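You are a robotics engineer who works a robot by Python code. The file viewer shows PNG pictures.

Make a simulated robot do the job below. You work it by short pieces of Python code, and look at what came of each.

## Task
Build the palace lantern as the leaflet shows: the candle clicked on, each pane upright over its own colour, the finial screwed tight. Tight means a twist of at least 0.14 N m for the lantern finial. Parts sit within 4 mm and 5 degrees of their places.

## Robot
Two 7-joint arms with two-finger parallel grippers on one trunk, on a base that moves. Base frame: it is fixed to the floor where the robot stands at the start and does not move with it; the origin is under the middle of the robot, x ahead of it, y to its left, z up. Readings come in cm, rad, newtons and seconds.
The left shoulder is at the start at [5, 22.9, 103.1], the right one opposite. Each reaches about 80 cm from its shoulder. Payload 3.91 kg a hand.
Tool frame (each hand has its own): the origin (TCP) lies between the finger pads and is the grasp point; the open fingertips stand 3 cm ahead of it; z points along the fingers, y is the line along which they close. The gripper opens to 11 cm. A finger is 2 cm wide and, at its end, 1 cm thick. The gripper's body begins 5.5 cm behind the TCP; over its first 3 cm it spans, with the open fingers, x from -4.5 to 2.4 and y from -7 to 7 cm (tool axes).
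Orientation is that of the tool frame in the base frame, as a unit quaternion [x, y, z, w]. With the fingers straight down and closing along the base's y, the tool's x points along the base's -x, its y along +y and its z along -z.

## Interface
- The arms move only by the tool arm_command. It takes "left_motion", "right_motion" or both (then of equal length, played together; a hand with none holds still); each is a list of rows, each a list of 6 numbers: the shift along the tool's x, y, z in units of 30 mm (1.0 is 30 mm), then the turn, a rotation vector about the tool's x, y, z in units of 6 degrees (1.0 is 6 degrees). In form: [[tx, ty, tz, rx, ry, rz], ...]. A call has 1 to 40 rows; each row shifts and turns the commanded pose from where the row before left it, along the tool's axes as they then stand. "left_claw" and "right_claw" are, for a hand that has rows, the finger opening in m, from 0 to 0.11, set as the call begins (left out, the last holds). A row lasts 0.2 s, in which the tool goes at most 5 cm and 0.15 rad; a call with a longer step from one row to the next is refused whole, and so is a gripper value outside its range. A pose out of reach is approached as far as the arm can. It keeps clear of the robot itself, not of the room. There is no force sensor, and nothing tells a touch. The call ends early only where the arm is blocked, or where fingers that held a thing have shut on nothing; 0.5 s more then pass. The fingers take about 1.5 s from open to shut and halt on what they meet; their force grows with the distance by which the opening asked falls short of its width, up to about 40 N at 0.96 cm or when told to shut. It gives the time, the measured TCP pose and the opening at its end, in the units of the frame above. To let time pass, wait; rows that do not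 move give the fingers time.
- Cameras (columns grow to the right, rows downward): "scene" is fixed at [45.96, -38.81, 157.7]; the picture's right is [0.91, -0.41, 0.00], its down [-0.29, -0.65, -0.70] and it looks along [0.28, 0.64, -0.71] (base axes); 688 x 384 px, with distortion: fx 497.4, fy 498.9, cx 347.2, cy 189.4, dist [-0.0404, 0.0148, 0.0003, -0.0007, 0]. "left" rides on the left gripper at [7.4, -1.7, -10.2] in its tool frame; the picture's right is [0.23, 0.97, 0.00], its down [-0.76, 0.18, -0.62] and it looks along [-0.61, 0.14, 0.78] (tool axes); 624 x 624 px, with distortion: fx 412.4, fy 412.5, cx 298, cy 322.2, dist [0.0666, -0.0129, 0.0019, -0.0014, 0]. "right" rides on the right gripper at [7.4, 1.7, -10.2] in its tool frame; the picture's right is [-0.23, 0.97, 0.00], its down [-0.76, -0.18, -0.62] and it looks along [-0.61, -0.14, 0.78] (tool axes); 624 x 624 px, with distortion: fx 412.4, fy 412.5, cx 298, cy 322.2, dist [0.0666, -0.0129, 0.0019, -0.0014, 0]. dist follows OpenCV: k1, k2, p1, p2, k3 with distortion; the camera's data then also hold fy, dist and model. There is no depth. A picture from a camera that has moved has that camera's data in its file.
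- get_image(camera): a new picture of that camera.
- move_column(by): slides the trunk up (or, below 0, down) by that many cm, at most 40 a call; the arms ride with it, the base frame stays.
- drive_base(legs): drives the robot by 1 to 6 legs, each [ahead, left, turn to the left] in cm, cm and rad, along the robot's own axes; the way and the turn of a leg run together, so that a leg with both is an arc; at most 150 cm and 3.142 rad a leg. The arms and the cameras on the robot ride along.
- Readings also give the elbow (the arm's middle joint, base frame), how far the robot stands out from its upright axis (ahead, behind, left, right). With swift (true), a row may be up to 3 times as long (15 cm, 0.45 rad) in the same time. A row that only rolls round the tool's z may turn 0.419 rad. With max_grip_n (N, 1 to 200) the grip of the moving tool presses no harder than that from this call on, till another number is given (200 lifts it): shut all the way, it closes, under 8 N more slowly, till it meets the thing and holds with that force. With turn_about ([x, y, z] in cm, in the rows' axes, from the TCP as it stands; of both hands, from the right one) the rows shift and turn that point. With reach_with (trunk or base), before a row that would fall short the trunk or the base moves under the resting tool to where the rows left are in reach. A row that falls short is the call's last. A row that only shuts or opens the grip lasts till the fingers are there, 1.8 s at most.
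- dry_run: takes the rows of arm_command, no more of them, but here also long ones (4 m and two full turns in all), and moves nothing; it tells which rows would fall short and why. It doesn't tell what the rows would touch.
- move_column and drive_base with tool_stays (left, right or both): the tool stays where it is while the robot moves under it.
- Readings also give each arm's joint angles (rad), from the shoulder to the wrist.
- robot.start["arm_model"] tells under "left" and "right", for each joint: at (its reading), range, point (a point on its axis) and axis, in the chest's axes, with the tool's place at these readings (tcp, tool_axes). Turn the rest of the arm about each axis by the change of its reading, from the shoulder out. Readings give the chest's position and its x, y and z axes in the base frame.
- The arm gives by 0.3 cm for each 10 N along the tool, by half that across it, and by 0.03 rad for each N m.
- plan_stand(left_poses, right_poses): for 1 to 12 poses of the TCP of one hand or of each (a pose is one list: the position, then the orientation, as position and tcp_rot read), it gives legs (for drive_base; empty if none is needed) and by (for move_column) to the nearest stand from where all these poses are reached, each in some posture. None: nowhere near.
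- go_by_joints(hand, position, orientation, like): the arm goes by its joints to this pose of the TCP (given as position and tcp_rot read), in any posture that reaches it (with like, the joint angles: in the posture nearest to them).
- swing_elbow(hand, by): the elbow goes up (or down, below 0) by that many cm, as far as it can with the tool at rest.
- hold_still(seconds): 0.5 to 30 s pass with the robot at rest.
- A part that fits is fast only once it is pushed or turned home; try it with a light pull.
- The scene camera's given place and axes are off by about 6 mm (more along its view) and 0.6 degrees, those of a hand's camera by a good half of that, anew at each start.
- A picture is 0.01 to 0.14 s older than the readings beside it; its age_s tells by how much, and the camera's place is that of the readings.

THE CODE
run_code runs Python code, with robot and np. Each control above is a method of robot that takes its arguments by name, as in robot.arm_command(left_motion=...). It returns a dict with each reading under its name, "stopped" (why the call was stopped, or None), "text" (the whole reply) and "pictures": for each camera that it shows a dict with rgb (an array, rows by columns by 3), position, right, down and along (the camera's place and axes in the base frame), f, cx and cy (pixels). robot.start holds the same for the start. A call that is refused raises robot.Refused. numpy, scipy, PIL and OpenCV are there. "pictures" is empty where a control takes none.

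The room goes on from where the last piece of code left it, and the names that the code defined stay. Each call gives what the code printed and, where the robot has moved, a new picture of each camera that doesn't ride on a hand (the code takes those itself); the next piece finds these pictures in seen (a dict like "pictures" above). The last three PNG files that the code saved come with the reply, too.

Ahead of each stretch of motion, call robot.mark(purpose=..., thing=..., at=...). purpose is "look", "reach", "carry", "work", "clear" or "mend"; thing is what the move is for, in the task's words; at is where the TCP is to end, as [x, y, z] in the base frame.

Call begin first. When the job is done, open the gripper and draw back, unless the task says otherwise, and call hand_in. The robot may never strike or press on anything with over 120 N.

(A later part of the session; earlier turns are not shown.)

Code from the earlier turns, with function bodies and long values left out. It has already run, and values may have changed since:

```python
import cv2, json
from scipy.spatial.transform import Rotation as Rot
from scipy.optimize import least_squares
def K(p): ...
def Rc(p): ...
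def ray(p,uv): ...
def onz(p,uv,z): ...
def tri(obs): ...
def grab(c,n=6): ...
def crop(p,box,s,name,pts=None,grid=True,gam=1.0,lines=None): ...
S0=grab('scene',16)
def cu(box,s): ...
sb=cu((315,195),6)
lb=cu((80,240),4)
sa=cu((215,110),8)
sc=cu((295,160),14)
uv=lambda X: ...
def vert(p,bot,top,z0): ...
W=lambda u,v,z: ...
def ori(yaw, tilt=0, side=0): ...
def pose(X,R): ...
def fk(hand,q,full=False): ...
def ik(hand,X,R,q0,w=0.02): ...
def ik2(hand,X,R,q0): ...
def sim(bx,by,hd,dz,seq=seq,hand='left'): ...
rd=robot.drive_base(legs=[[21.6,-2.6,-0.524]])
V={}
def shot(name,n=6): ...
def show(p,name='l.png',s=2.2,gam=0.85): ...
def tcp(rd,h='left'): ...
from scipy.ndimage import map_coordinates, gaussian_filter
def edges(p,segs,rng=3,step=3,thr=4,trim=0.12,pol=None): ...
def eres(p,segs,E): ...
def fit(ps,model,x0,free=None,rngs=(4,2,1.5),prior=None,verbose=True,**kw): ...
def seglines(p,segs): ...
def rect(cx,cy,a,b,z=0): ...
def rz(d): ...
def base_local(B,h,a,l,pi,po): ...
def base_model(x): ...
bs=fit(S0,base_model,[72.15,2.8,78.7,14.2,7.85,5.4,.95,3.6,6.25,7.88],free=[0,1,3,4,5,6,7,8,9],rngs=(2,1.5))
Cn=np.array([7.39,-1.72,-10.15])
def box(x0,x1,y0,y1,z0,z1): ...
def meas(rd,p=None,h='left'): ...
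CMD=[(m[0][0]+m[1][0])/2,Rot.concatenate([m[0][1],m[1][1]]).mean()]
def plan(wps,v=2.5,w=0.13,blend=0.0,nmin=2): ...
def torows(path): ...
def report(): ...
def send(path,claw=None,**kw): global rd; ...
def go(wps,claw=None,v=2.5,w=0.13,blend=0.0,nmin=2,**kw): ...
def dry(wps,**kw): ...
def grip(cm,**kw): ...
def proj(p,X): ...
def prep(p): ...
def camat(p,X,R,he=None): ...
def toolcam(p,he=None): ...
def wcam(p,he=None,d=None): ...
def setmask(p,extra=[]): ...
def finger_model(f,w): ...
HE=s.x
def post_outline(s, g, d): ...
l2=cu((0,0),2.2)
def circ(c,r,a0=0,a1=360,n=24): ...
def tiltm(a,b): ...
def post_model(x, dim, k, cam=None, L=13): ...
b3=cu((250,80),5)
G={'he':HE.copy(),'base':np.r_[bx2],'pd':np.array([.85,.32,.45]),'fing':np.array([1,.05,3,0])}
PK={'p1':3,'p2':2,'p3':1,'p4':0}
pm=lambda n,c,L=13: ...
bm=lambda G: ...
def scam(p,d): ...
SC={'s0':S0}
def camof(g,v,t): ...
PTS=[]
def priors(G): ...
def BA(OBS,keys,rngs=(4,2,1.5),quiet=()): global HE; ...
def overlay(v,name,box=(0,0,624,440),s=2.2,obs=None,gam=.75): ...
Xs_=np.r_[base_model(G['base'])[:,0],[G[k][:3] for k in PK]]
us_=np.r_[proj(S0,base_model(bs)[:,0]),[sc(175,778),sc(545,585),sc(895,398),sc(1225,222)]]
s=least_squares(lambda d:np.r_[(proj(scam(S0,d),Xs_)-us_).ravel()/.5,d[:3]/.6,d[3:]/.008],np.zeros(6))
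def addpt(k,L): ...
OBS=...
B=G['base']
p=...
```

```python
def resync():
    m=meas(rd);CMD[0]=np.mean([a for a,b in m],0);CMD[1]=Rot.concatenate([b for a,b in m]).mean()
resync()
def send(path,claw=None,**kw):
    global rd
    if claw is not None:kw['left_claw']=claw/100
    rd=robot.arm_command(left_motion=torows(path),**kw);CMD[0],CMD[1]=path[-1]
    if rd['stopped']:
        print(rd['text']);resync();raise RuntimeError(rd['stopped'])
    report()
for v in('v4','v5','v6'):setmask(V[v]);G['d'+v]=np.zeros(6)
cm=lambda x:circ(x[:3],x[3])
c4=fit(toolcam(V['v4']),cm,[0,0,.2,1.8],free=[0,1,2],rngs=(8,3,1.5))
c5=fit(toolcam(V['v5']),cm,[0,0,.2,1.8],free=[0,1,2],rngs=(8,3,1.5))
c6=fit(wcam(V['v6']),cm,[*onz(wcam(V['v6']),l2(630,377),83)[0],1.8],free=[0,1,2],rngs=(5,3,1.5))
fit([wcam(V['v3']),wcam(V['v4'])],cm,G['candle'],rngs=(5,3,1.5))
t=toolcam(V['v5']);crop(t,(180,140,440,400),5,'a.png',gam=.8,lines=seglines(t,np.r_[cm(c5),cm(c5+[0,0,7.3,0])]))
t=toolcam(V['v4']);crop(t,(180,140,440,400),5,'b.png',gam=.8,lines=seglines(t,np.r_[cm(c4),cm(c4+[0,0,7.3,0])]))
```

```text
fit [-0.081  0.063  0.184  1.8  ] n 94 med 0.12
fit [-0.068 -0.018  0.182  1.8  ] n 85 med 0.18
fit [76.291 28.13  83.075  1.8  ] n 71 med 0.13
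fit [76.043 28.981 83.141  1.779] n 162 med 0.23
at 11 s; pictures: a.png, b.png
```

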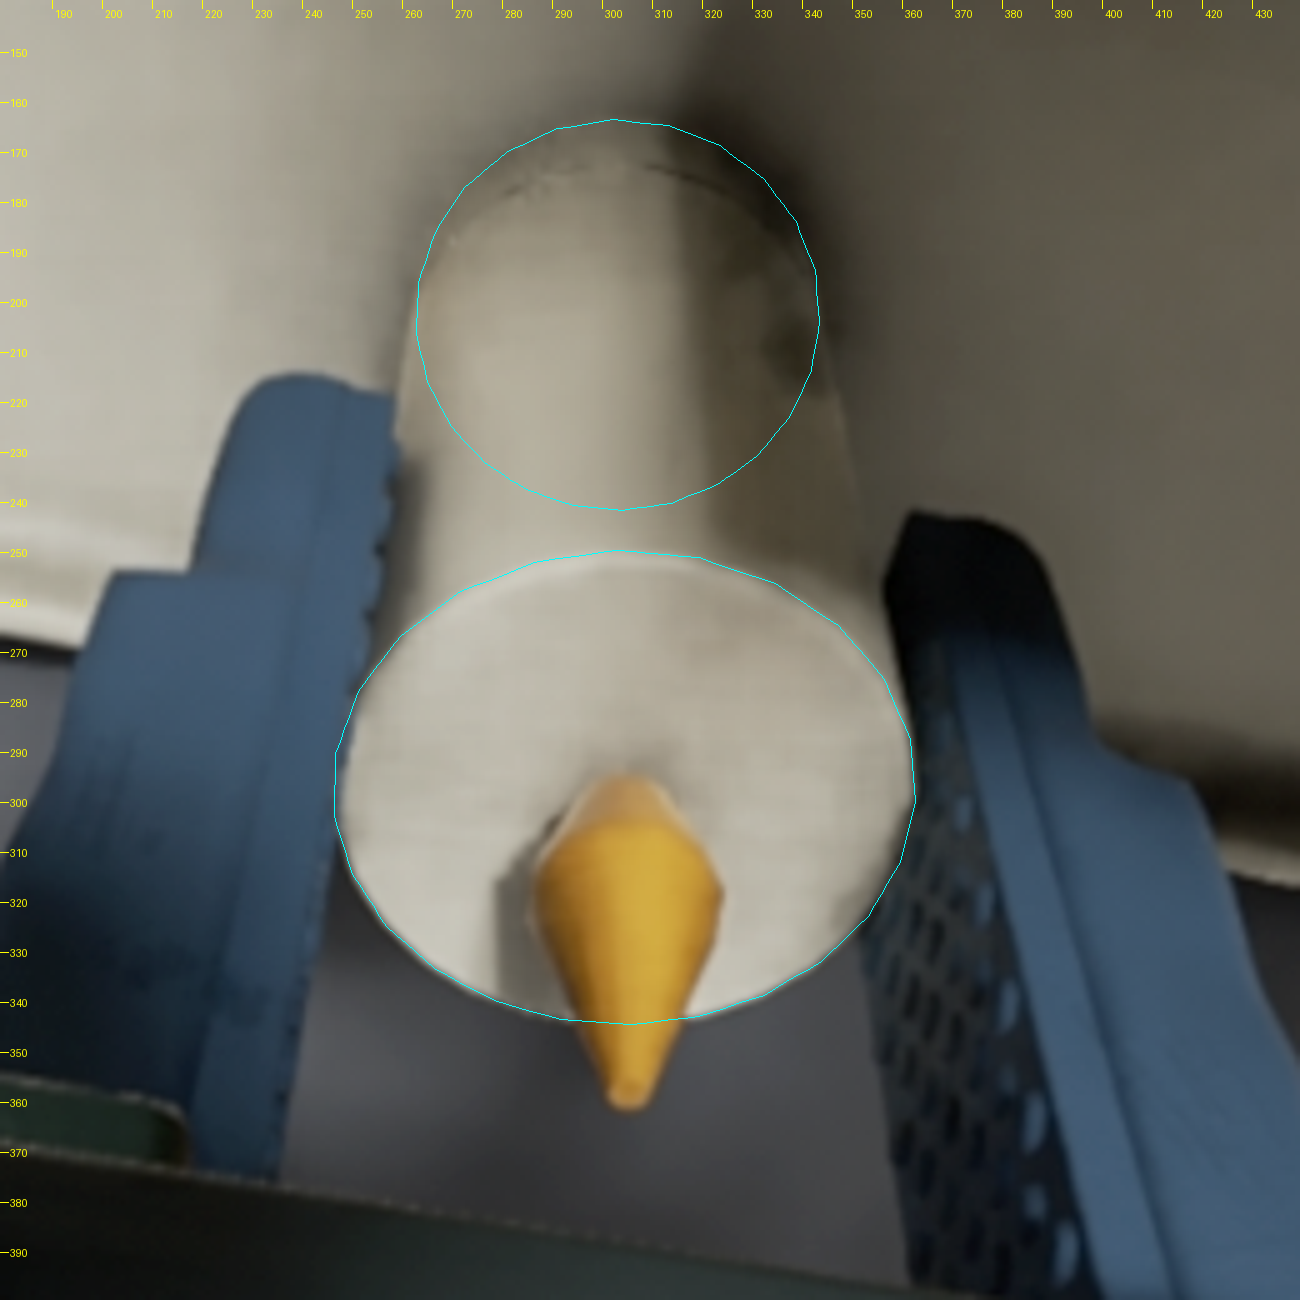

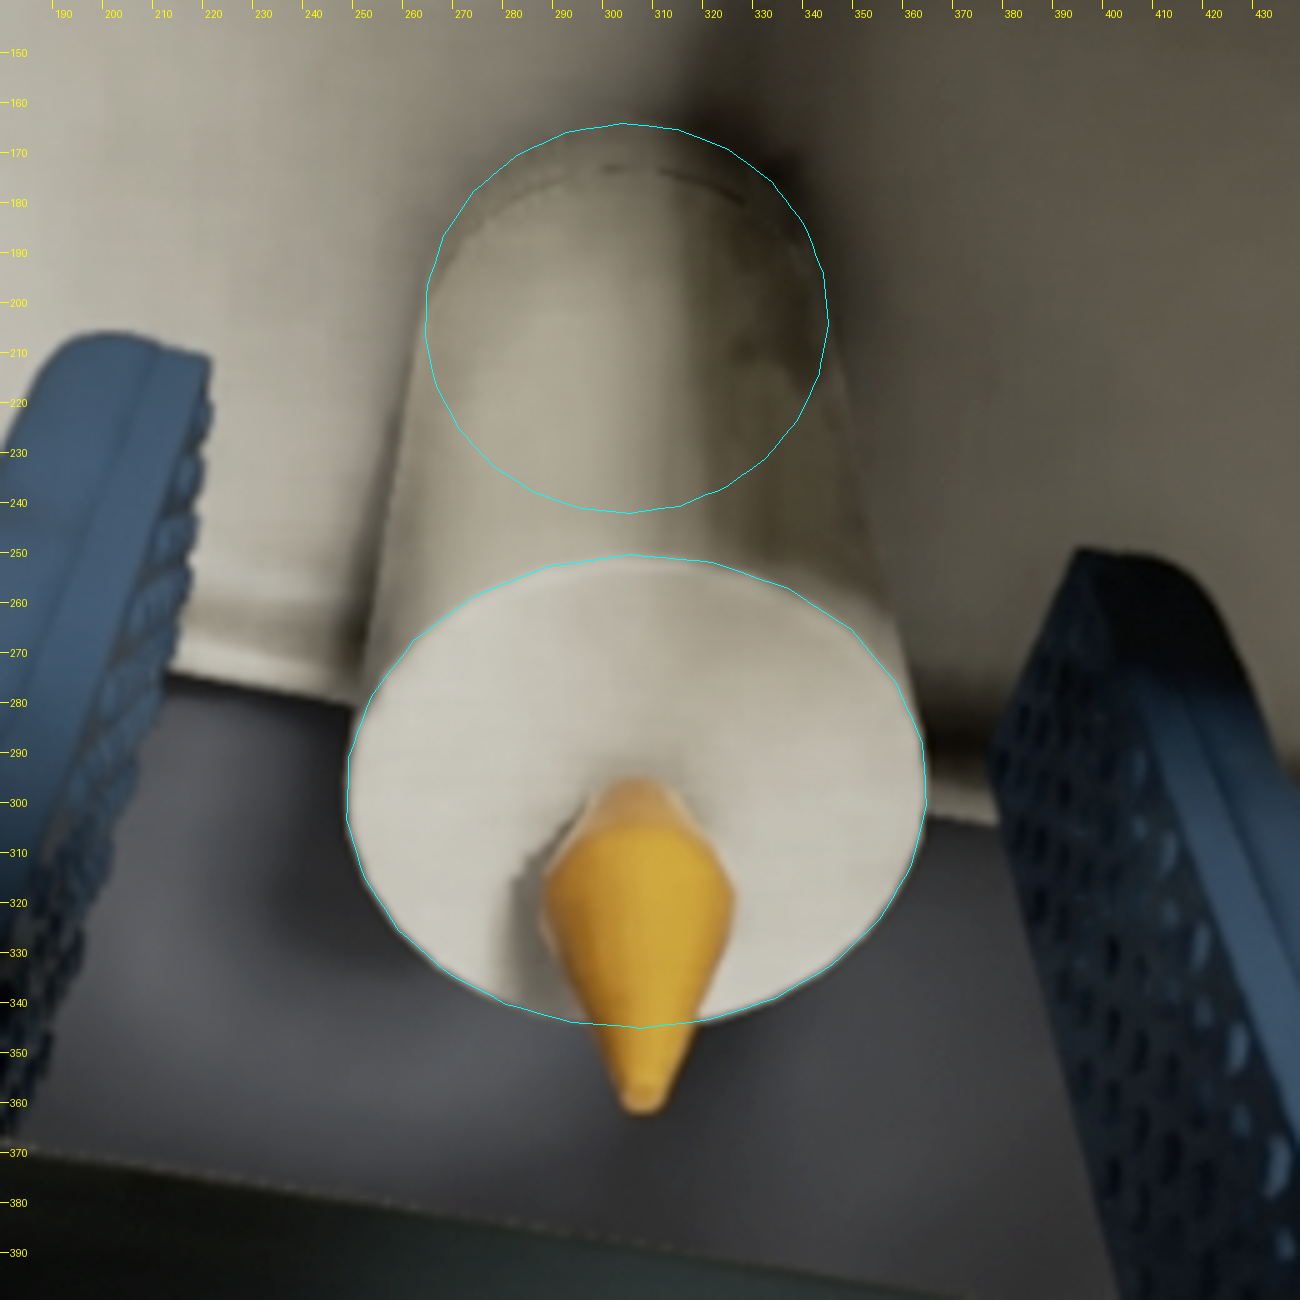

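```python
robot.mark(purpose='mend',thing='candle',at=[76.27,28.15,82.2])
go([([76.25,28.2,90],ori(12.6)),([76.25,28.2,82.3],None)],claw=6,v=1.7,blend=1,max_grip_n=200)
p=shot('v7');setmask(p)
c7=fit(toolcam(p),cm,[0,0,-.9,1.8],free=[0,1,2],rngs=(8,3,1.5))
if abs(c7[0])<.3 and abs(c7[1])<.4:
    grip(0)
    p=shot('v8');setmask(p);c8=fit(toolcam(p),cm,c7,free=[0,1,2],rngs=(8,3,1.5))
    go([([76.25,28.2,85.5],None)],v=1.0)
    p=shot('v9');setmask(p);c9=fit(toolcam(p),cm,c8,free=[0,1,2],rngs=(8,3,1.5))
show(p)
```

```text
t 13.5 stop None cmd [76.25 28.2  82.3 ] w 6.02 q [0.574, 1.838, -0.878, 1.621, 1.791, -1.281, 0.586] chest z 103.08
   dev cm [ 0.16 -0.11 -0.02] [ 0.09 -0.03  0.13] [ 0.14 -0.03 -0.1 ]  mrad [1.8 2.2 2.5] [0.6 3.6 1.2] [-1.1  1.8  1.2]
fit [ 0.034 -0.093 -0.753  1.8  ] n 94 med 0.15
t 14.3 stop None cmd [76.25 28.2  82.3 ] w 3.49 q [0.572, 1.836, -0.874, 1.621, 1.787, -1.285, 0.59] chest z 103.08
   dev cm [ 0.14 -0.17 -0.03] [ 0.21 -0.02  0.07] [ 0.15 -0.05 -0.09]  mrad [1.8 2.2 2.5] [-0.6  4.9  1.6] [2.  3.1 2.1]
fit [ 0.109 -0.022 -0.734  1.8  ] n 80 med 0.2
t 15.6 stop None cmd [76.25 28.2  85.5 ] w 3.45 q [0.593, 1.866, -0.815, 1.623, 1.808, -1.365, 0.585] chest z 103.08
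   dev cm [ 0.01 -0.03  0.06] [ 0.04 -0.03  0.09] [ 0.13 -0.   -0.06]  mrad [-0.2  2.   2.5] [1.1 3.3 3.4] [1.5 1.4 3.3]
fit [-0.154  0.032 -0.478  1.8  ] n 80 med 0.17
at 16 s; pictures: scene, l.png
```

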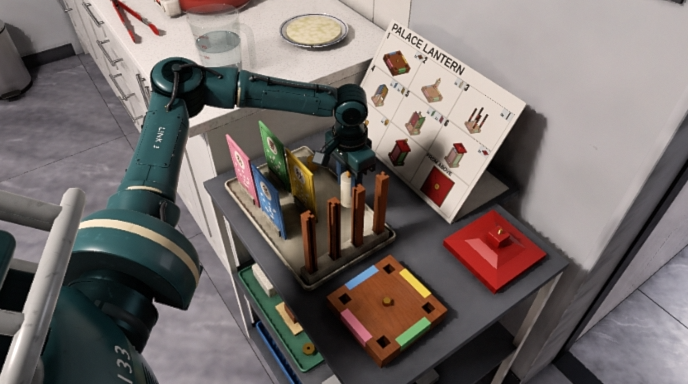

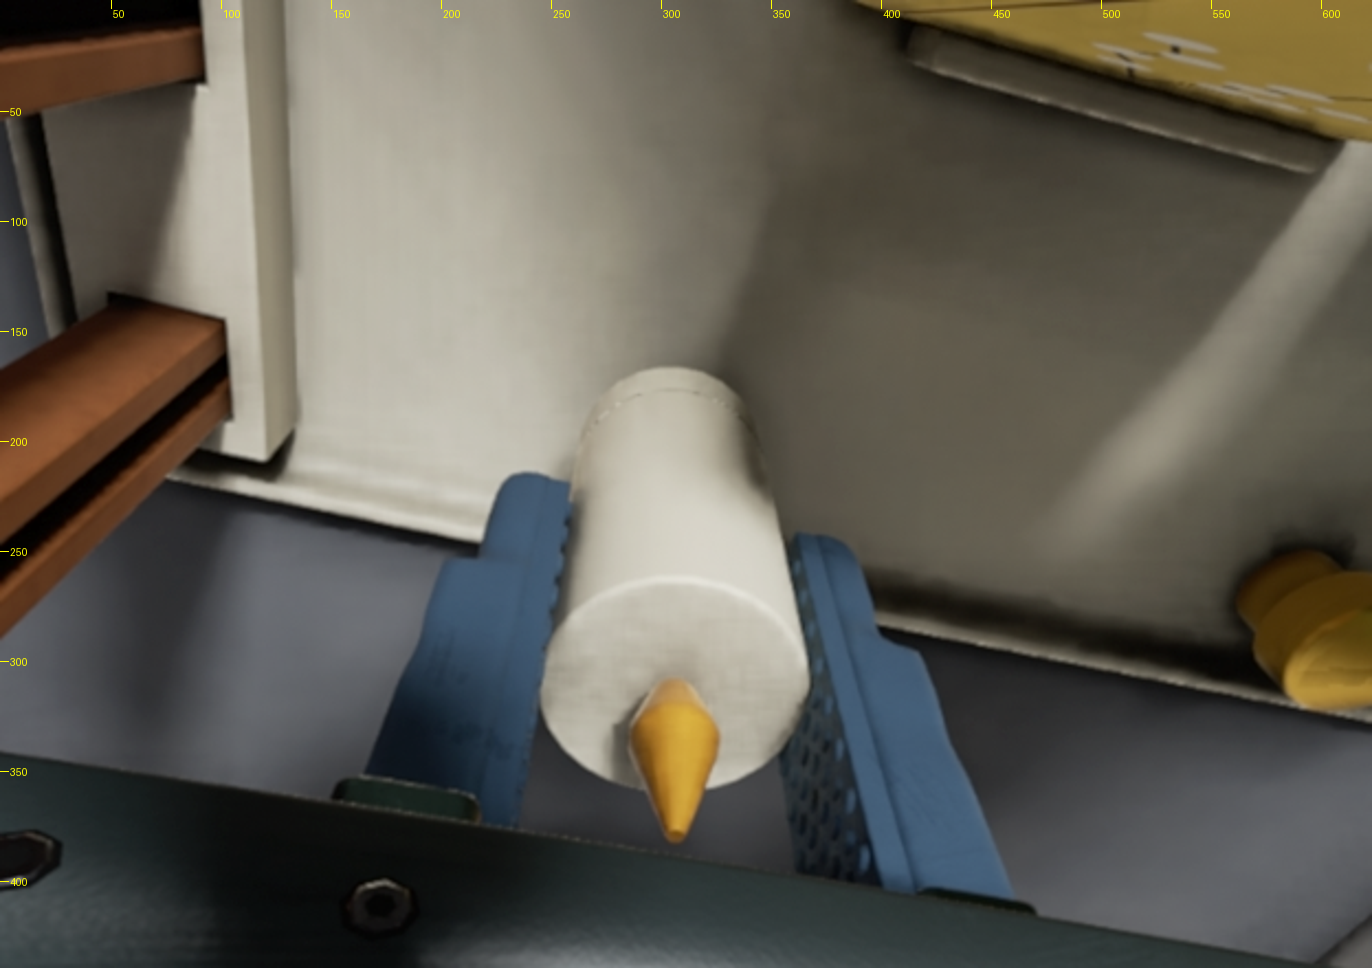

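```python
def cyl_model(x,L=7.3,r=1.8,top=True):
    # tool frame: top centre, bottom offset x,y
    a=np.array(x[:3]);ax=np.array([x[3]-x[0],x[4]-x[1],L]);ax/=np.linalg.norm(ax);b=a+ax*L
    R=Rot.align_vectors([ax],[[0,0,1]])[0].as_matrix();C=R.T@(Cn+HE[:3]-a);an=np.degrees(np.arctan2(C[1],C[0]));da=np.degrees(np.arccos(r/np.hypot(C[0],C[1])))
    S=list(circ([0,0,0],r))+list(circ([0,0,L],r,an-da,an+da,10))
    for s in(-1,1):
        q=np.radians(an+s*da);S.append([[r*np.cos(q),r*np.sin(q),3],[r*np.cos(q),r*np.sin(q),L]])
    return np.array(S)@R.T+a
for v,c in(('v7',c7),('v8',c8),('v9',c9)): cx=fit(toolcam(V[v]),cyl_model,[*c[:3],0,0],rngs=(6,3,1.5))
for i in range(3):
    p=shot('tmp',1);cx=fit(toolcam(p),cyl_model,cx,rngs=(6,3,1.5))
V.pop('tmp')
t=toolcam(p);crop(t,(180,140,440,400),4,'a.png',gam=.8,lines=seglines(t,cyl_model(cx)))
```

```text
fit [ 0.03  -0.091 -0.747  0.019 -0.104] n 150 med 0.17
fit [ 0.046 -0.004 -0.645 -0.112 -0.005] n 111 med 0.15
fit [-0.059  0.018 -0.601  0.093 -0.017] n 124 med 0.2
fit [-0.058  0.017 -0.603  0.094 -0.016] n 125 med 0.21
fit [-0.061  0.017 -0.599  0.093 -0.015] n 126 med 0.21
fit [-0.062  0.018 -0.598  0.092 -0.016] n 127 med 0.2
at 16 s; pictures: a.png
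```

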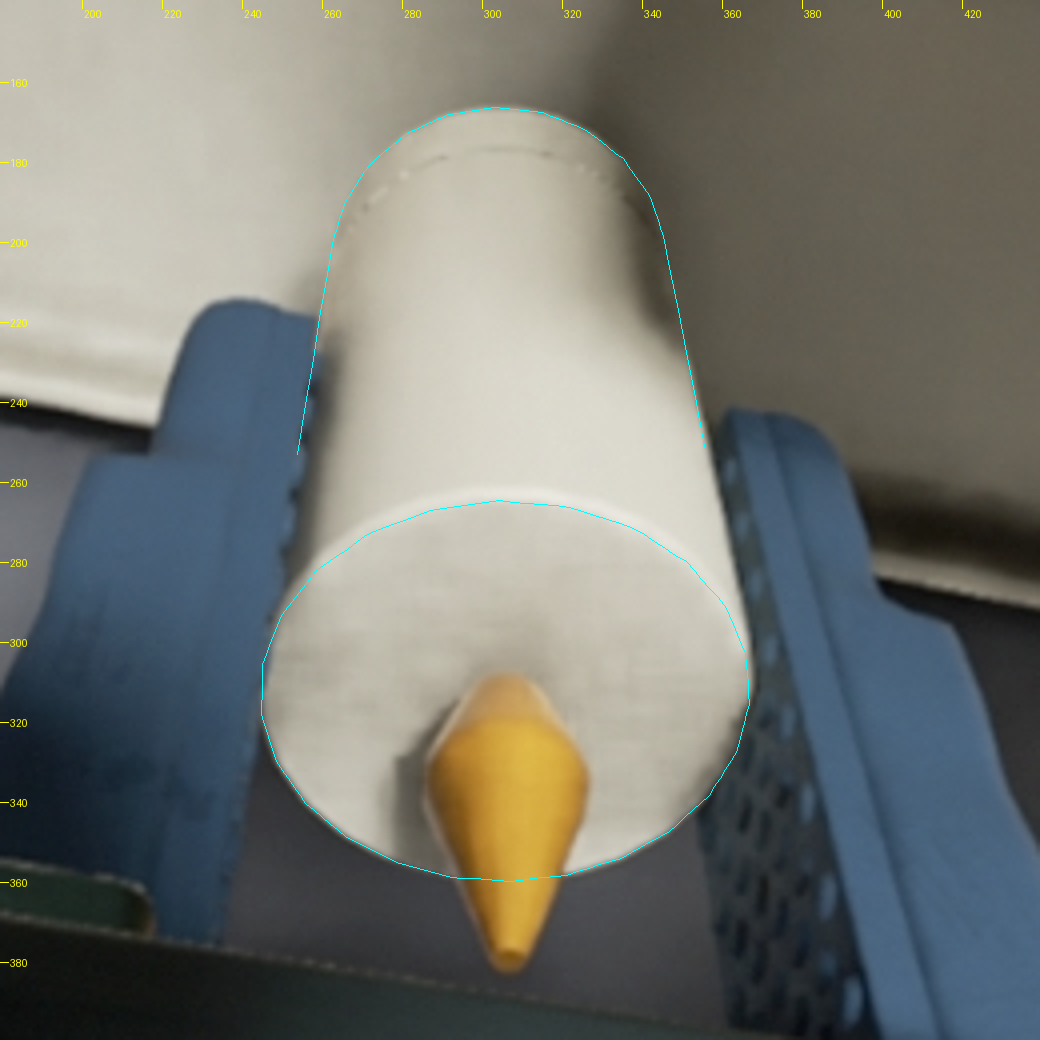

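```python
def flame(p):
    a=p['rgb'][335:388,280:335].astype(float);m=(a[...,0]-a[...,2]>70);ys,xs=np.nonzero(m);return ys.max()+335,xs.mean()+280,m.sum()
print([flame(V[v]) for v in('v7','v8','v9')])
robot.mark(purpose='carry',thing='candle',at=[72.6,2.4,85.0])
if abs(flame(V['v8'])[0]-flame(V['v9'])[0])<3:
    go([([76.25,28.2,103.8],None),([73.8,11,103],ori(14.6)),([B[0],B[1],96],None),([B[0],B[1],87.5],None)],v=2.8,blend=1.2)
    p=shot('v10');show(p);print(flame(p))
```

```text
[(np.int64(381), np.float64(304.2633779264214), np.int64(1196)), (np.int64(379), np.float64(308.3101449275362), np.int64(1035)), (np.int64(380), np.float64(308.1766917293233), np.int64(1064))]
t 20.4 stop None cmd [72.62  2.4  87.5 ] w 3.45 q [-0.49, 2.238, 0.248, 1.939, 2.046, -1.091, 1.285] chest z 103.3
   dev cm [ 0.15  0.07 -0.15] [ 0.13 -0.09 -0.09] [ 0.17 -0.07  0.05]  mrad [2.  0.3 1.8] [2.3 1.9 4.1] [2.2 0.1 2.7]
(np.int64(378), np.float64(308.82312252964425), np.int64(1012))
at 20 s; pictures: scene, l.png
```

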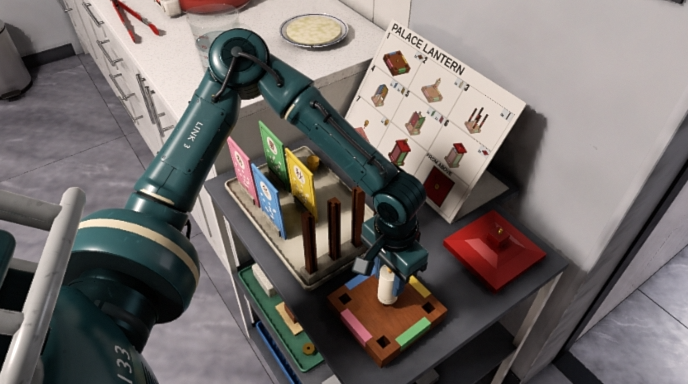

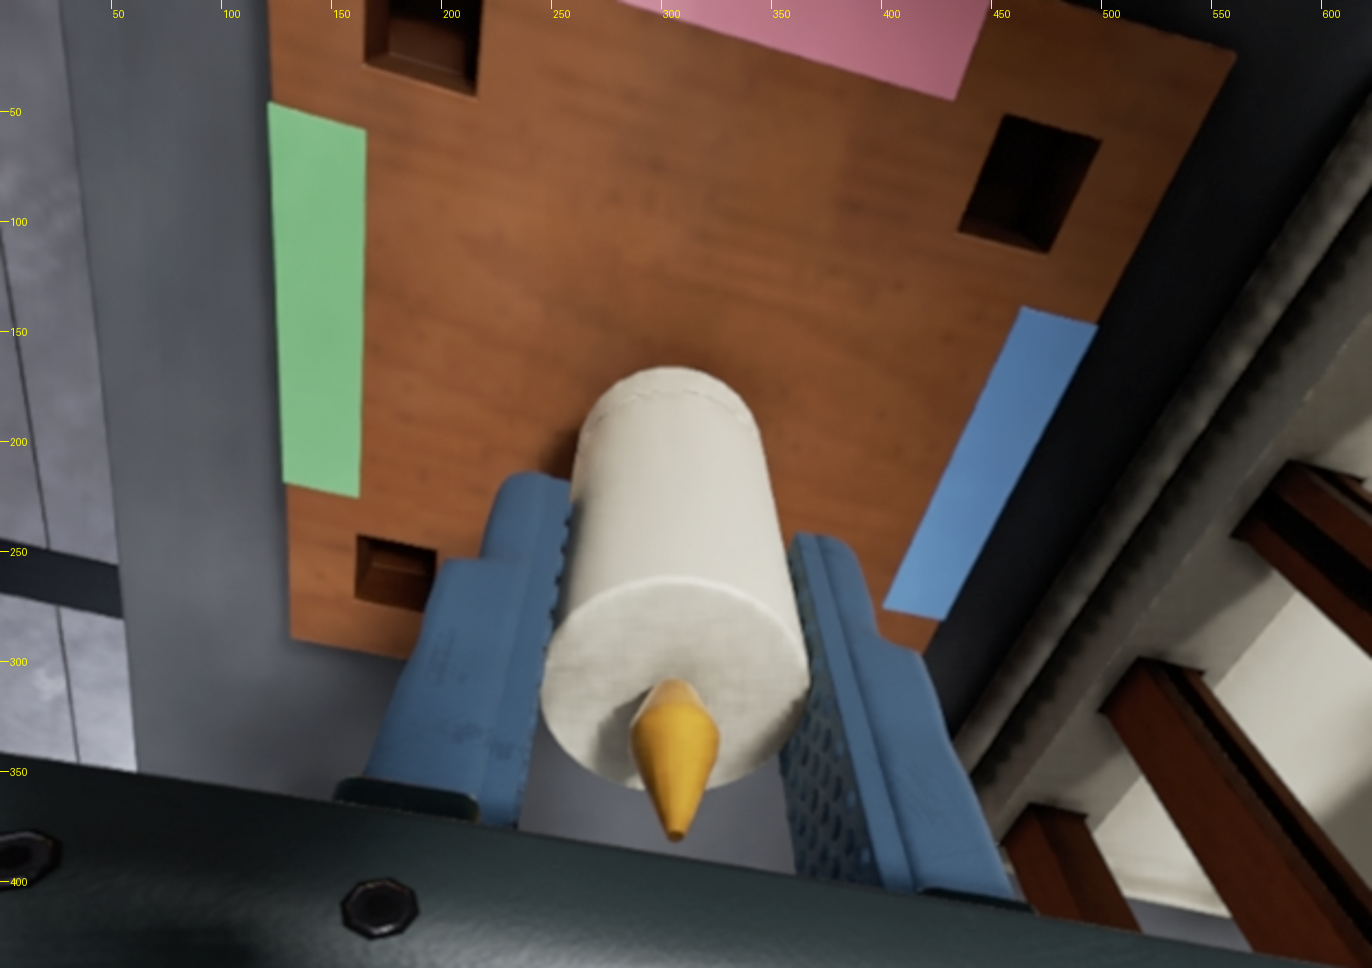

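```python
p=V['v10'];setmask(p,[cyl_model(cx)]);G['dv10']=np.zeros(6)
b10=fit(wcam(p),base_model,G['base'],free=[0,1,2,3],rngs=(8,3,1.5))
G['dv10'][:3]=G['base'][:3]-b10[:3]
OBS+=[('v10',bm,'w'),('v4',lambda G:circ(G['candle'][:3],G['candle'][3],-100,125,16),'w')]
vl=lambda n,c,L=13:(lambda G:post_model(G[n],G['pd'],PK[n],c,L)[12:])
OBS+=[('v6',vl('p4',[(-1,-1),(1,1)]),'w'),('v10',vl('p3',[(-1,1),(1,-1)]),'w'),('v10',vl('p2',[(-1,1),(1,-1)],15),'w')]
PTS+=[('xleafR','v6','w',l2(124,627)),('xleafL','v6','w',l2(1132,825))]
BA(OBS,list(G),rngs=(3,1.5))
cx=fit(toolcam(p),cyl_model,cx,rngs=(3,1.5))
for v,c in(('v7',c7),('v4',c4)): 
    fit(toolcam(V[v]),lambda x:cyl_model([*x[:3],x[0],x[1]],x[3]),[*c[:3],7.3],rngs=(4,2,1.5))
def tool_of(v):
    X,R=prep(V[v])['T'];d=V[v].get('d',np.zeros(6));return X+d[:3],cv2.Rodrigues(d[3:])[0]@R
X,R=tool_of('v10');print('bottom',X+R@[cx[3],cx[4],cx[2]+7.3],'top',X+R@cx[:3])
st=fit([wcam(V['v1']),wcam(V['v2'])],lambda x:circ(x[:3],x[3],n=12),[*G['base'][:2],79.1,.66],rngs=(2,1.2))
crop(V['v10'],(140,0,240,60),8,'a.png',gam=.5);overlay('v10','b.png')
```

```text
fit [72.634  2.295 78.272 14.821  7.967  5.477  0.93   3.604  6.366  8.033] n 550 med 0.21
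he [-0.1709 -0.1478 -0.0358  0.0029 -0.0049 -0.0006] +- [0.0141 0.0105 0.0775 0.0006 0.001  0.0008]
base [72.6575  2.3538 78.2198 14.6875  7.9833  5.4885  0.9399  3.6059  6.3906  8.0518] +- [0.0327 0.0258 0.098  0.0574 0.0146 0.0102 0.0031 0.0078 0.0118 0.0148]
pd [0.8719 0.3043 0.4188] +- [0.0021 0.0068 0.0084]
fing [0.9755 0.1187 3.0254 0.0001] +- [0.006  0.0049 0.0757 0.0018]
p1 [62.6705 15.3043 93.6897 13.0896  0.0006  0.0007] +- [0.0247 0.0258 0.0858 0.317  0.0051 0.0017]
p2 [68.1126 16.543  93.6898 13.1913 -0.0001 -0.0009] +- [0.0276 0.0256 0.0858 0.9013 0.004  0.0023]
p3 [73.5797 17.7613 93.6897 11.1084 -0.0015 -0.0001] +- [0.0354 0.0293 0.0858 1.3002 0.0046 0.0038]
p4 [79.0137 19.0082 93.6879 12.4222  0.0001 -0.0022] +- [0.0321 0.0225 0.0849 0.6065 0.0017 0.0024]
candle [76.0838 29.0113 83.0035  1.8005] +- [0.0388 0.0313 0.1086 0.0093]
dv0 [-0.0026 -0.0039 -0.002  -0.0001  0.0001 -0.0001] +- 
dv1 [ 0.0632 -0.0463 -0.0127 -0.0012 -0.0014 -0.0001] +- 
dv2 [-0.0145 -0.0049  0.0214 -0.0003  0.     -0.0012] +- 
dv3 [-0.0249 -0.012   0.0019  0.0005  0.0005  0.0001] +- 
scene [-0.0768 -0.7579  1.1198 -0.0076 -0.0054  0.0075] +- [0.1976 0.1976 0.2013 0.0022 0.002  0.0016]
xleafR [95.4565 16.0139 75.353 ] +- [0.1259 0.0528 0.1614]
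xleafL [86.8849 57.4792 75.2639] +- [0.2983 0.5487 0.5053]
xflame [76.1621 29.0326 85.5018] +- [0.0906 0.0649 0.2769]
xblue [60.5368 25.9057 75.6722] +- [0.0502 0.0766 0.1565]
dv4 [-0.0391 -0.0074 -0.0066  0.      0.0001  0.    ] +- 
dv5 [-0.  0. -0. -0. -0.  0.] +- 
dv6 [ 0.0093  0.0268 -0.0069 -0.0005 -0.      0.0003] +- 
dv10 [ 0.009   0.0512 -0.0001  0.      0.0005 -0.0014] +- 
[('v1', 508, 0.11), ('v2', 451, 0.12), ('v2', 124, 0.08), ('v2', 94, 0.16), ('v2', 49, 0.13), ('v2', 62, 0.13), ('v3', 143, 0.14), ('v3', 72, 0.1), ('v1', 169, 0.1), ('v2', 130, 0.11), ('v3', 134, 0.11), ('s0', 217, 0.1), ('s0', 24, 0.06), ('s0', 60, 0.13), ('s0', 53, 0.11), ('s0', 44, 0.12), ('s0', 60, 0.12), ('v10', 550, 0.11), ('v4', 51, 0.11), ('v6', 94, 0.11), ('v10', 33, 0.1), ('v10', 12, 0.03)]
fit [-0.059  0.03  -0.605  0.098 -0.016] n 127 med 0.17
fit [ 0.025 -0.094 -0.74   7.313] n 149 med 0.19
fit [-0.085  0.061  0.192  7.291] n 133 med 0.16
bottom [72.672  2.387 80.737] top [72.822  2.454 88.037]
fit [72.701  2.348 79.146  0.68 ] n 63 med 0.2
at 20 s; pictures: a.png, b.png
```

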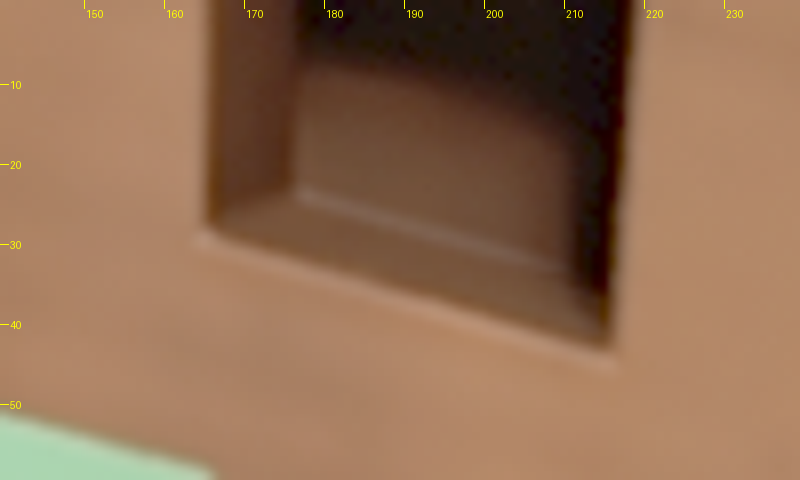

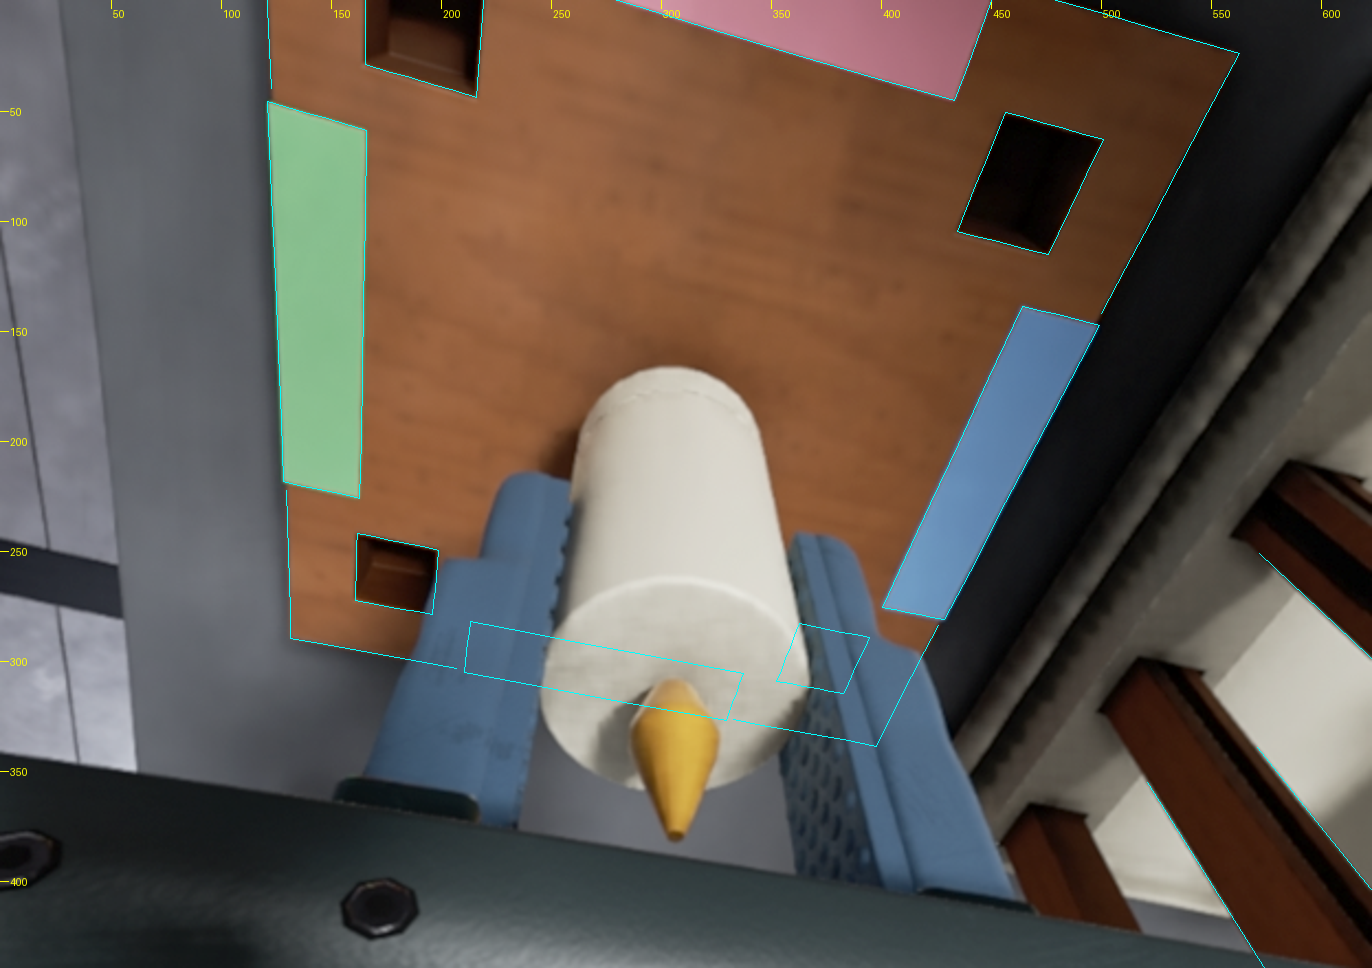

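```python
def base_in_tool(v,extra=[],rngs=(8,3,1.5)):
    p=V[v];setmask(p,extra);b=fit(wcam(p),base_model,G['base'],free=[0,1,2,3],rngs=rngs,verbose=False)
    print('base seen at',b[:4],'diff',b[:4]-G['base'][:4]);return b
def candle_state(v):
    global cx
    p=shot(v);cx=fit(toolcam(p),cyl_model,cx,rngs=(8,3,1.5));b=base_in_tool(v,[cyl_model(cx)])
    X,R=tool_of(v);print('bottom rel base',X+R@[cx[3],cx[4],cx[2]+7.3]-b[:3],'top',X+R@cx[:3]-b[:3],flame(p));show(p)
go([([72.58,2.37,86.2],None),([72.56,2.37,84.7],None)],v=0.6)
candle_state('v11')
```

```text
t 22.1 stop None cmd [72.56  2.37 84.7 ] w 3.45 q [-0.555, 2.236, 0.243, 1.944, 2.007, -1.026, 1.304] chest z 103.24
   dev cm [0.18 0.04 0.35] [0.16 0.03 0.48] [ 0.19 -0.01  0.33]  mrad [0.  0.  1.8] [0.6 0.2 0.6] [-1.2 -0.3  2.4]
fit [-0.061  0.032 -0.605  0.098 -0.017] n 131 med 0.19
base seen at [72.679  2.366 78.325 14.703] diff [0.022 0.012 0.105 0.015]
bottom rel base [-0.033 -0.017  0.079] top [0.108 0.071 7.379] (np.int64(378), np.float64(308.8142717497556), np.int64(1023))
at 22 s; pictures: scene, l.png
```

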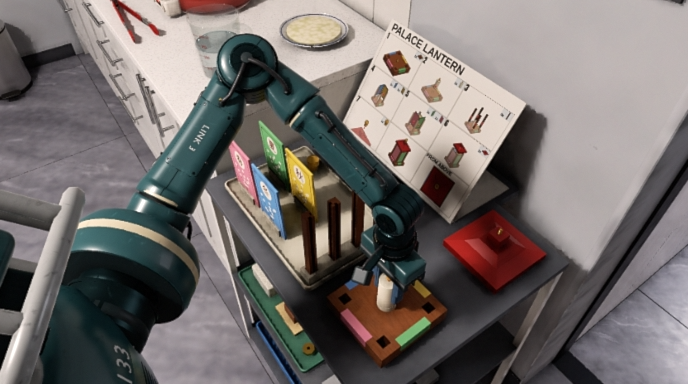

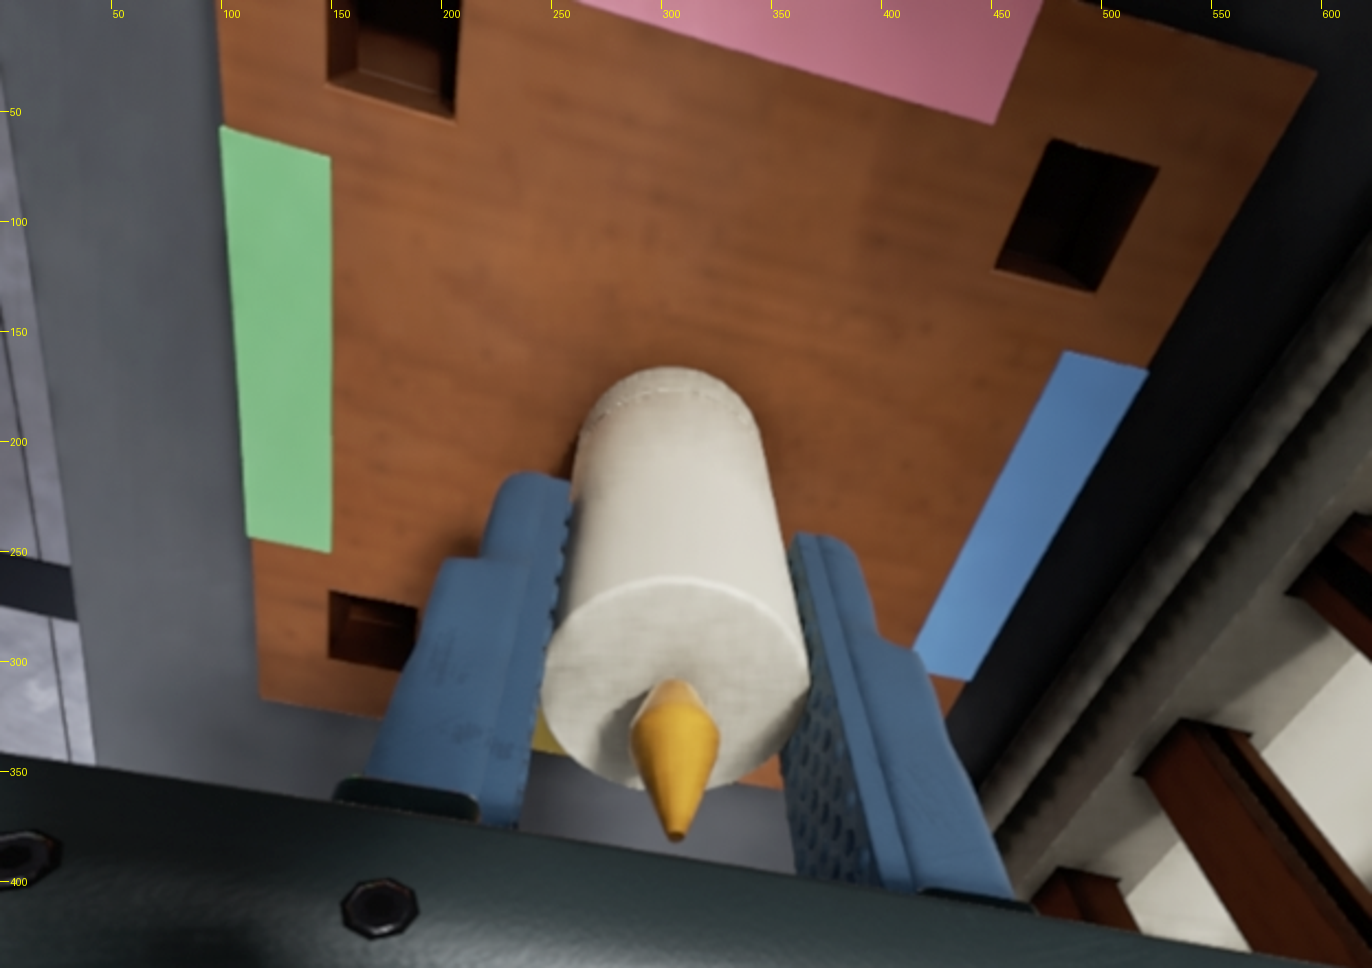

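```python
robot.mark(purpose='work',thing='candle',at=[72.6,2.4,85.0])
go([([72.54,2.37,84.15],None)],v=0.3)
candle_state('v12')
```

```text
t 22.7 stop None cmd [72.54  2.37 84.15] w 3.45 q [-0.56, 2.236, 0.246, 1.941, 2.007, -1.026, 1.302] chest z 103.31
   dev cm [0.2  0.04 0.9 ] [0.19 0.03 1.03] [ 0.08 -0.03  0.94]  mrad [0.  0.  1.8] [0.5 0.4 0.5] [-1.3 -0.6  1.3]
fit [-0.063  0.033 -0.603  0.097 -0.015] n 132 med 0.2
base seen at [72.644  2.359 78.342 14.683] diff [-0.013  0.005  0.122 -0.005]
bottom rel base [-0.033 -0.017  0.077] top [0.11  0.071 7.377] (np.int64(378), np.float64(308.88845014807504), np.int64(1013))
at 23 s; pictures: scene, l.png
```

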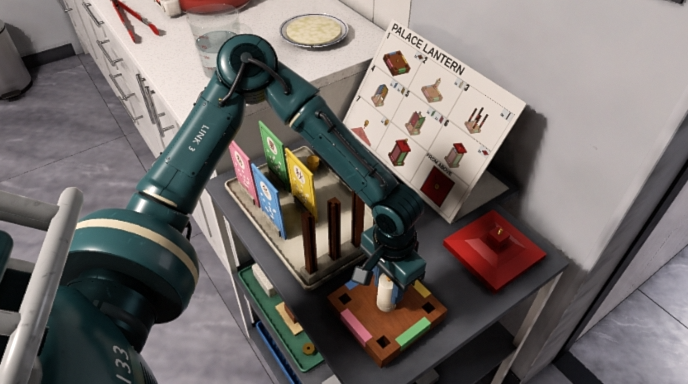

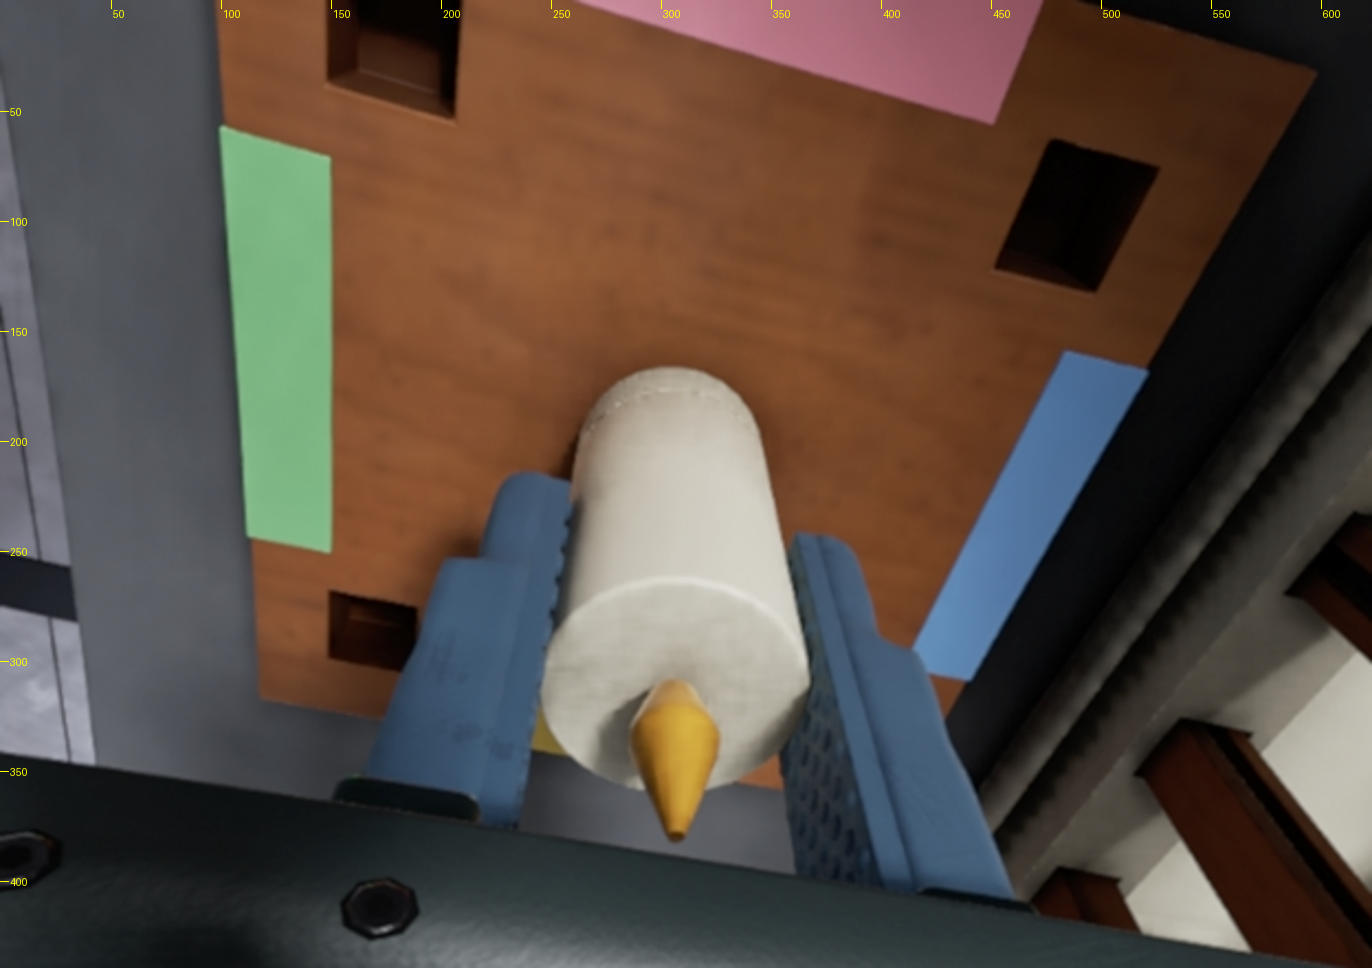

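```python
go([([72.56,2.38,85.42],None)],v=0.6)
candle_state('v13')
```

```text
t 23.8 stop None cmd [72.56  2.38 85.42] w 3.45 q [-0.539, 2.236, 0.244, 1.946, 2.012, -1.042, 1.304] chest z 103.2
   dev cm [0.15 0.08 0.12] [0.21 0.01 0.23] [0.16 0.05 0.09]  mrad [2.  0.3 1.8] [2.3 2.4 4.1] [ 2.1 -0.9  2.8]
fit [-0.065  0.029 -0.6    0.101 -0.019] n 130 med 0.16
base seen at [72.664  2.38  78.306 14.771] diff [0.006 0.027 0.087 0.083]
bottom rel base [-0.024  0.01   0.573] top [0.13  0.083 7.873] (np.int64(378), np.float64(308.7857142857143), np.int64(1022))
at 24 s; pictures: scene, l.png
```

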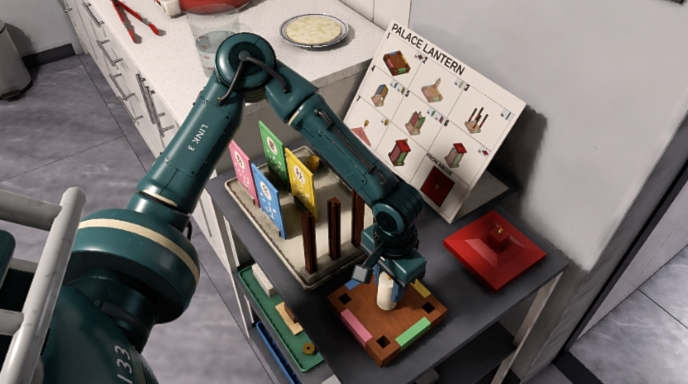

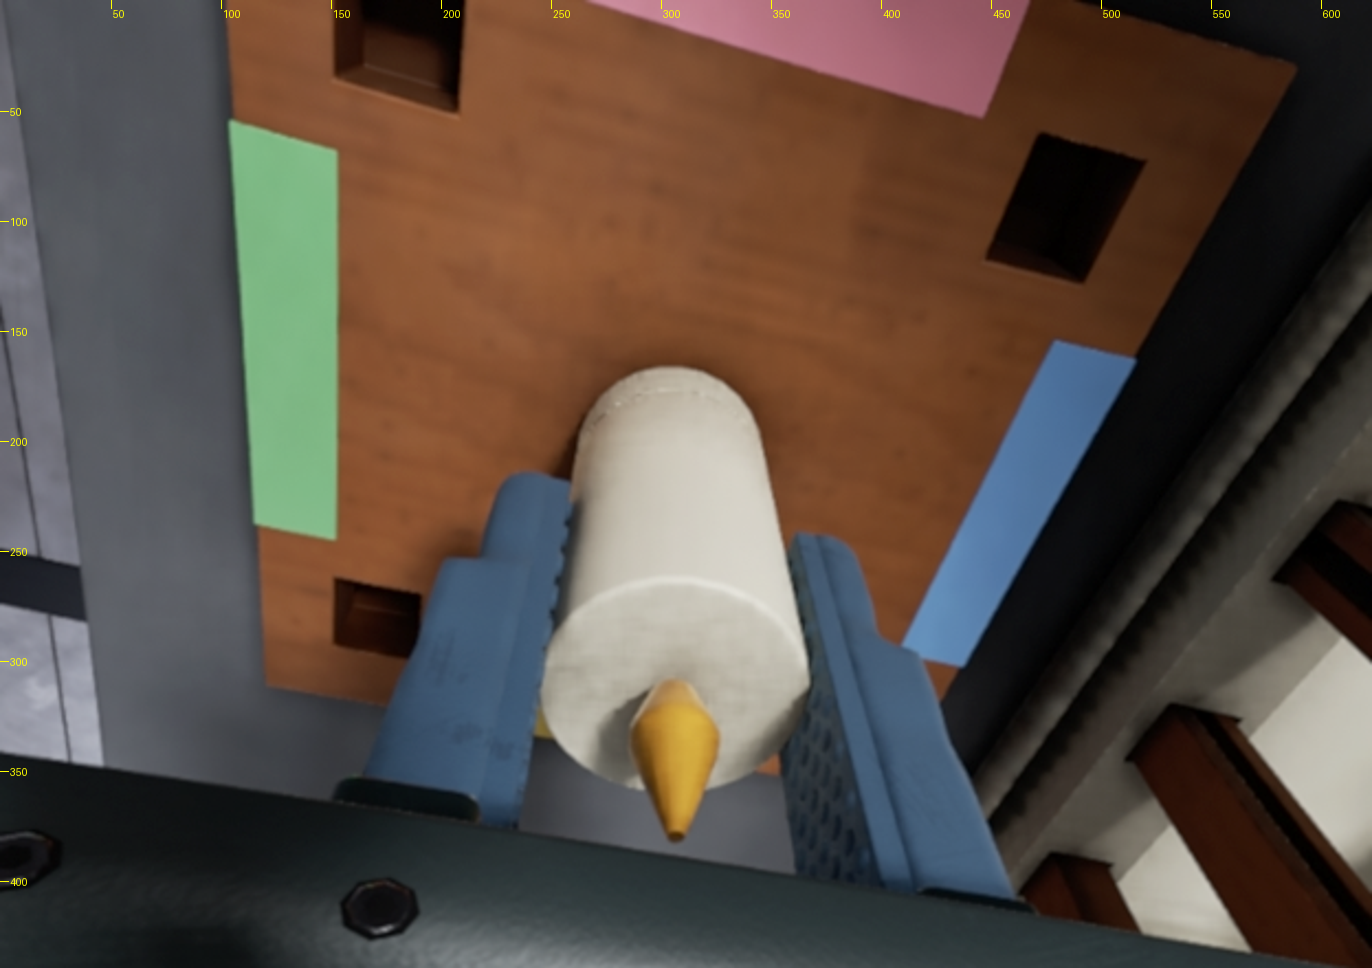

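```python
def scene_now(n=12):
    S=grab('scene',n);S['g']=np.stack([gaussian_filter(S['rgb'][...,i].astype(float),0.5) for i in range(3)]);return scam(S,G['scene'])
S=scene_now()
def cylw(x,cam,parts='tbs',s0=3):
    a=np.array(x[:3]);b=np.array(x[3:6]);r=x[6];L=np.linalg.norm(b-a);ax=(b-a)/L
    e1=np.cross([0,1,0],ax);e1/=np.linalg.norm(e1);R=np.c_[e1,np.cross(ax,e1),ax];C=R.T@(cam['position']-a);an=np.degrees(np.arctan2(C[1],C[0]));da=np.degrees(np.arccos(r/np.hypot(C[0],C[1])))
    Sg=[]
    if 't' in parts:Sg+=list(circ([0,0,0],r,an+da,an+360-da,14))
    if 'b' in parts:Sg+=list(circ([0,0,L],r,an-da,an+da,10))
    if 's' in parts:
        for s in(-1,1):
            q=np.radians(an+s*da);Sg.append([[r*np.cos(q),r*np.sin(q),s0],[r*np.cos(q),r*np.sin(q),L]])
    return np.array(Sg)@R.T+a
def mfit(items,x0,free=None,rngs=(3,2,1.5),prior=None,verbose=True):
    x=np.array(x0,float);free=list(range(len(x))) if free is None else free
    for rg in rngs:
        Es=[edges(p,m(x),rg) for p,m in items]
        def f(z):
            y=x.copy();y[free]=z
            return np.concatenate([eres(p,m(y),E) for (p,m),E in zip(items,Es)]+([prior(y)] if prior else []))
        s=least_squares(f,x[free],loss='cauchy',f_scale=0.4,x_scale='jac');x[free]=s.x
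    if verbose:print('mfit',x,'sd',np.sqrt(np.diag(np.linalg.pinv(s.jac.T@s.jac)))*.6,[(len(E),np.median(np.abs(eres(p,m(x),E))).round(2).item()) for (p,m),E in zip(items,Es) if len(E)])
    return x
setmask(V['v13']);h=wcam(V['v13']);X,R=tool_of('v13')
x0=np.r_[X+R@cx[:3],X+R@[cx[3],cx[4],cx[2]+7.3],1.8]
x=mfit([(h,lambda x:cylw(x,h)),(S,lambda x:cylw(x,S,'bs',4))],x0)
fit(S,base_model,G['base'],free=[0,1,3],rngs=(1.5,))
crop(S,(350,240,420,320),14,'a.png',lines=seglines(S,cylw(x,S)),gam=.8)
for v in('v7','v8','v9','v12'):
    t=toolcam(V[v]);setmask(V[v]);t['mask']=V[v]['mask'];mfit([(t,lambda x:cylw([*x[:3],x[3],x[4],x[2]+7.3,1.8],t))],cx)
```

```text
mfit [72.738  2.423 86.189 72.728  2.441 78.668  1.819] sd [0.113 0.066 0.115 0.032 0.02  0.084 0.012] [(68, 0.1), (35, 0.14)]
fit [72.656  2.357 78.22  14.613  7.983  5.488  0.94   3.606  6.391  8.052] n 178 med 0.08
mfit [-0.035 -0.077 -0.698  0.016 -0.107] sd [0.031 0.008 0.024 0.011 0.007] [(106, 0.13)]
mfit [ 0.011  0.006 -0.655  0.088 -0.011] sd [0.089 0.023 0.075 0.018 0.015] [(53, 0.09)]
mfit [-0.021  0.016 -0.632  0.099 -0.022] sd [0.082 0.023 0.069 0.016 0.011] [(63, 0.11)]
mfit [-0.03   0.019 -0.632  0.102 -0.016] sd [0.074 0.023 0.062 0.014 0.01 ] [(69, 0.12)]
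at 24 s; pictures: a.png
```

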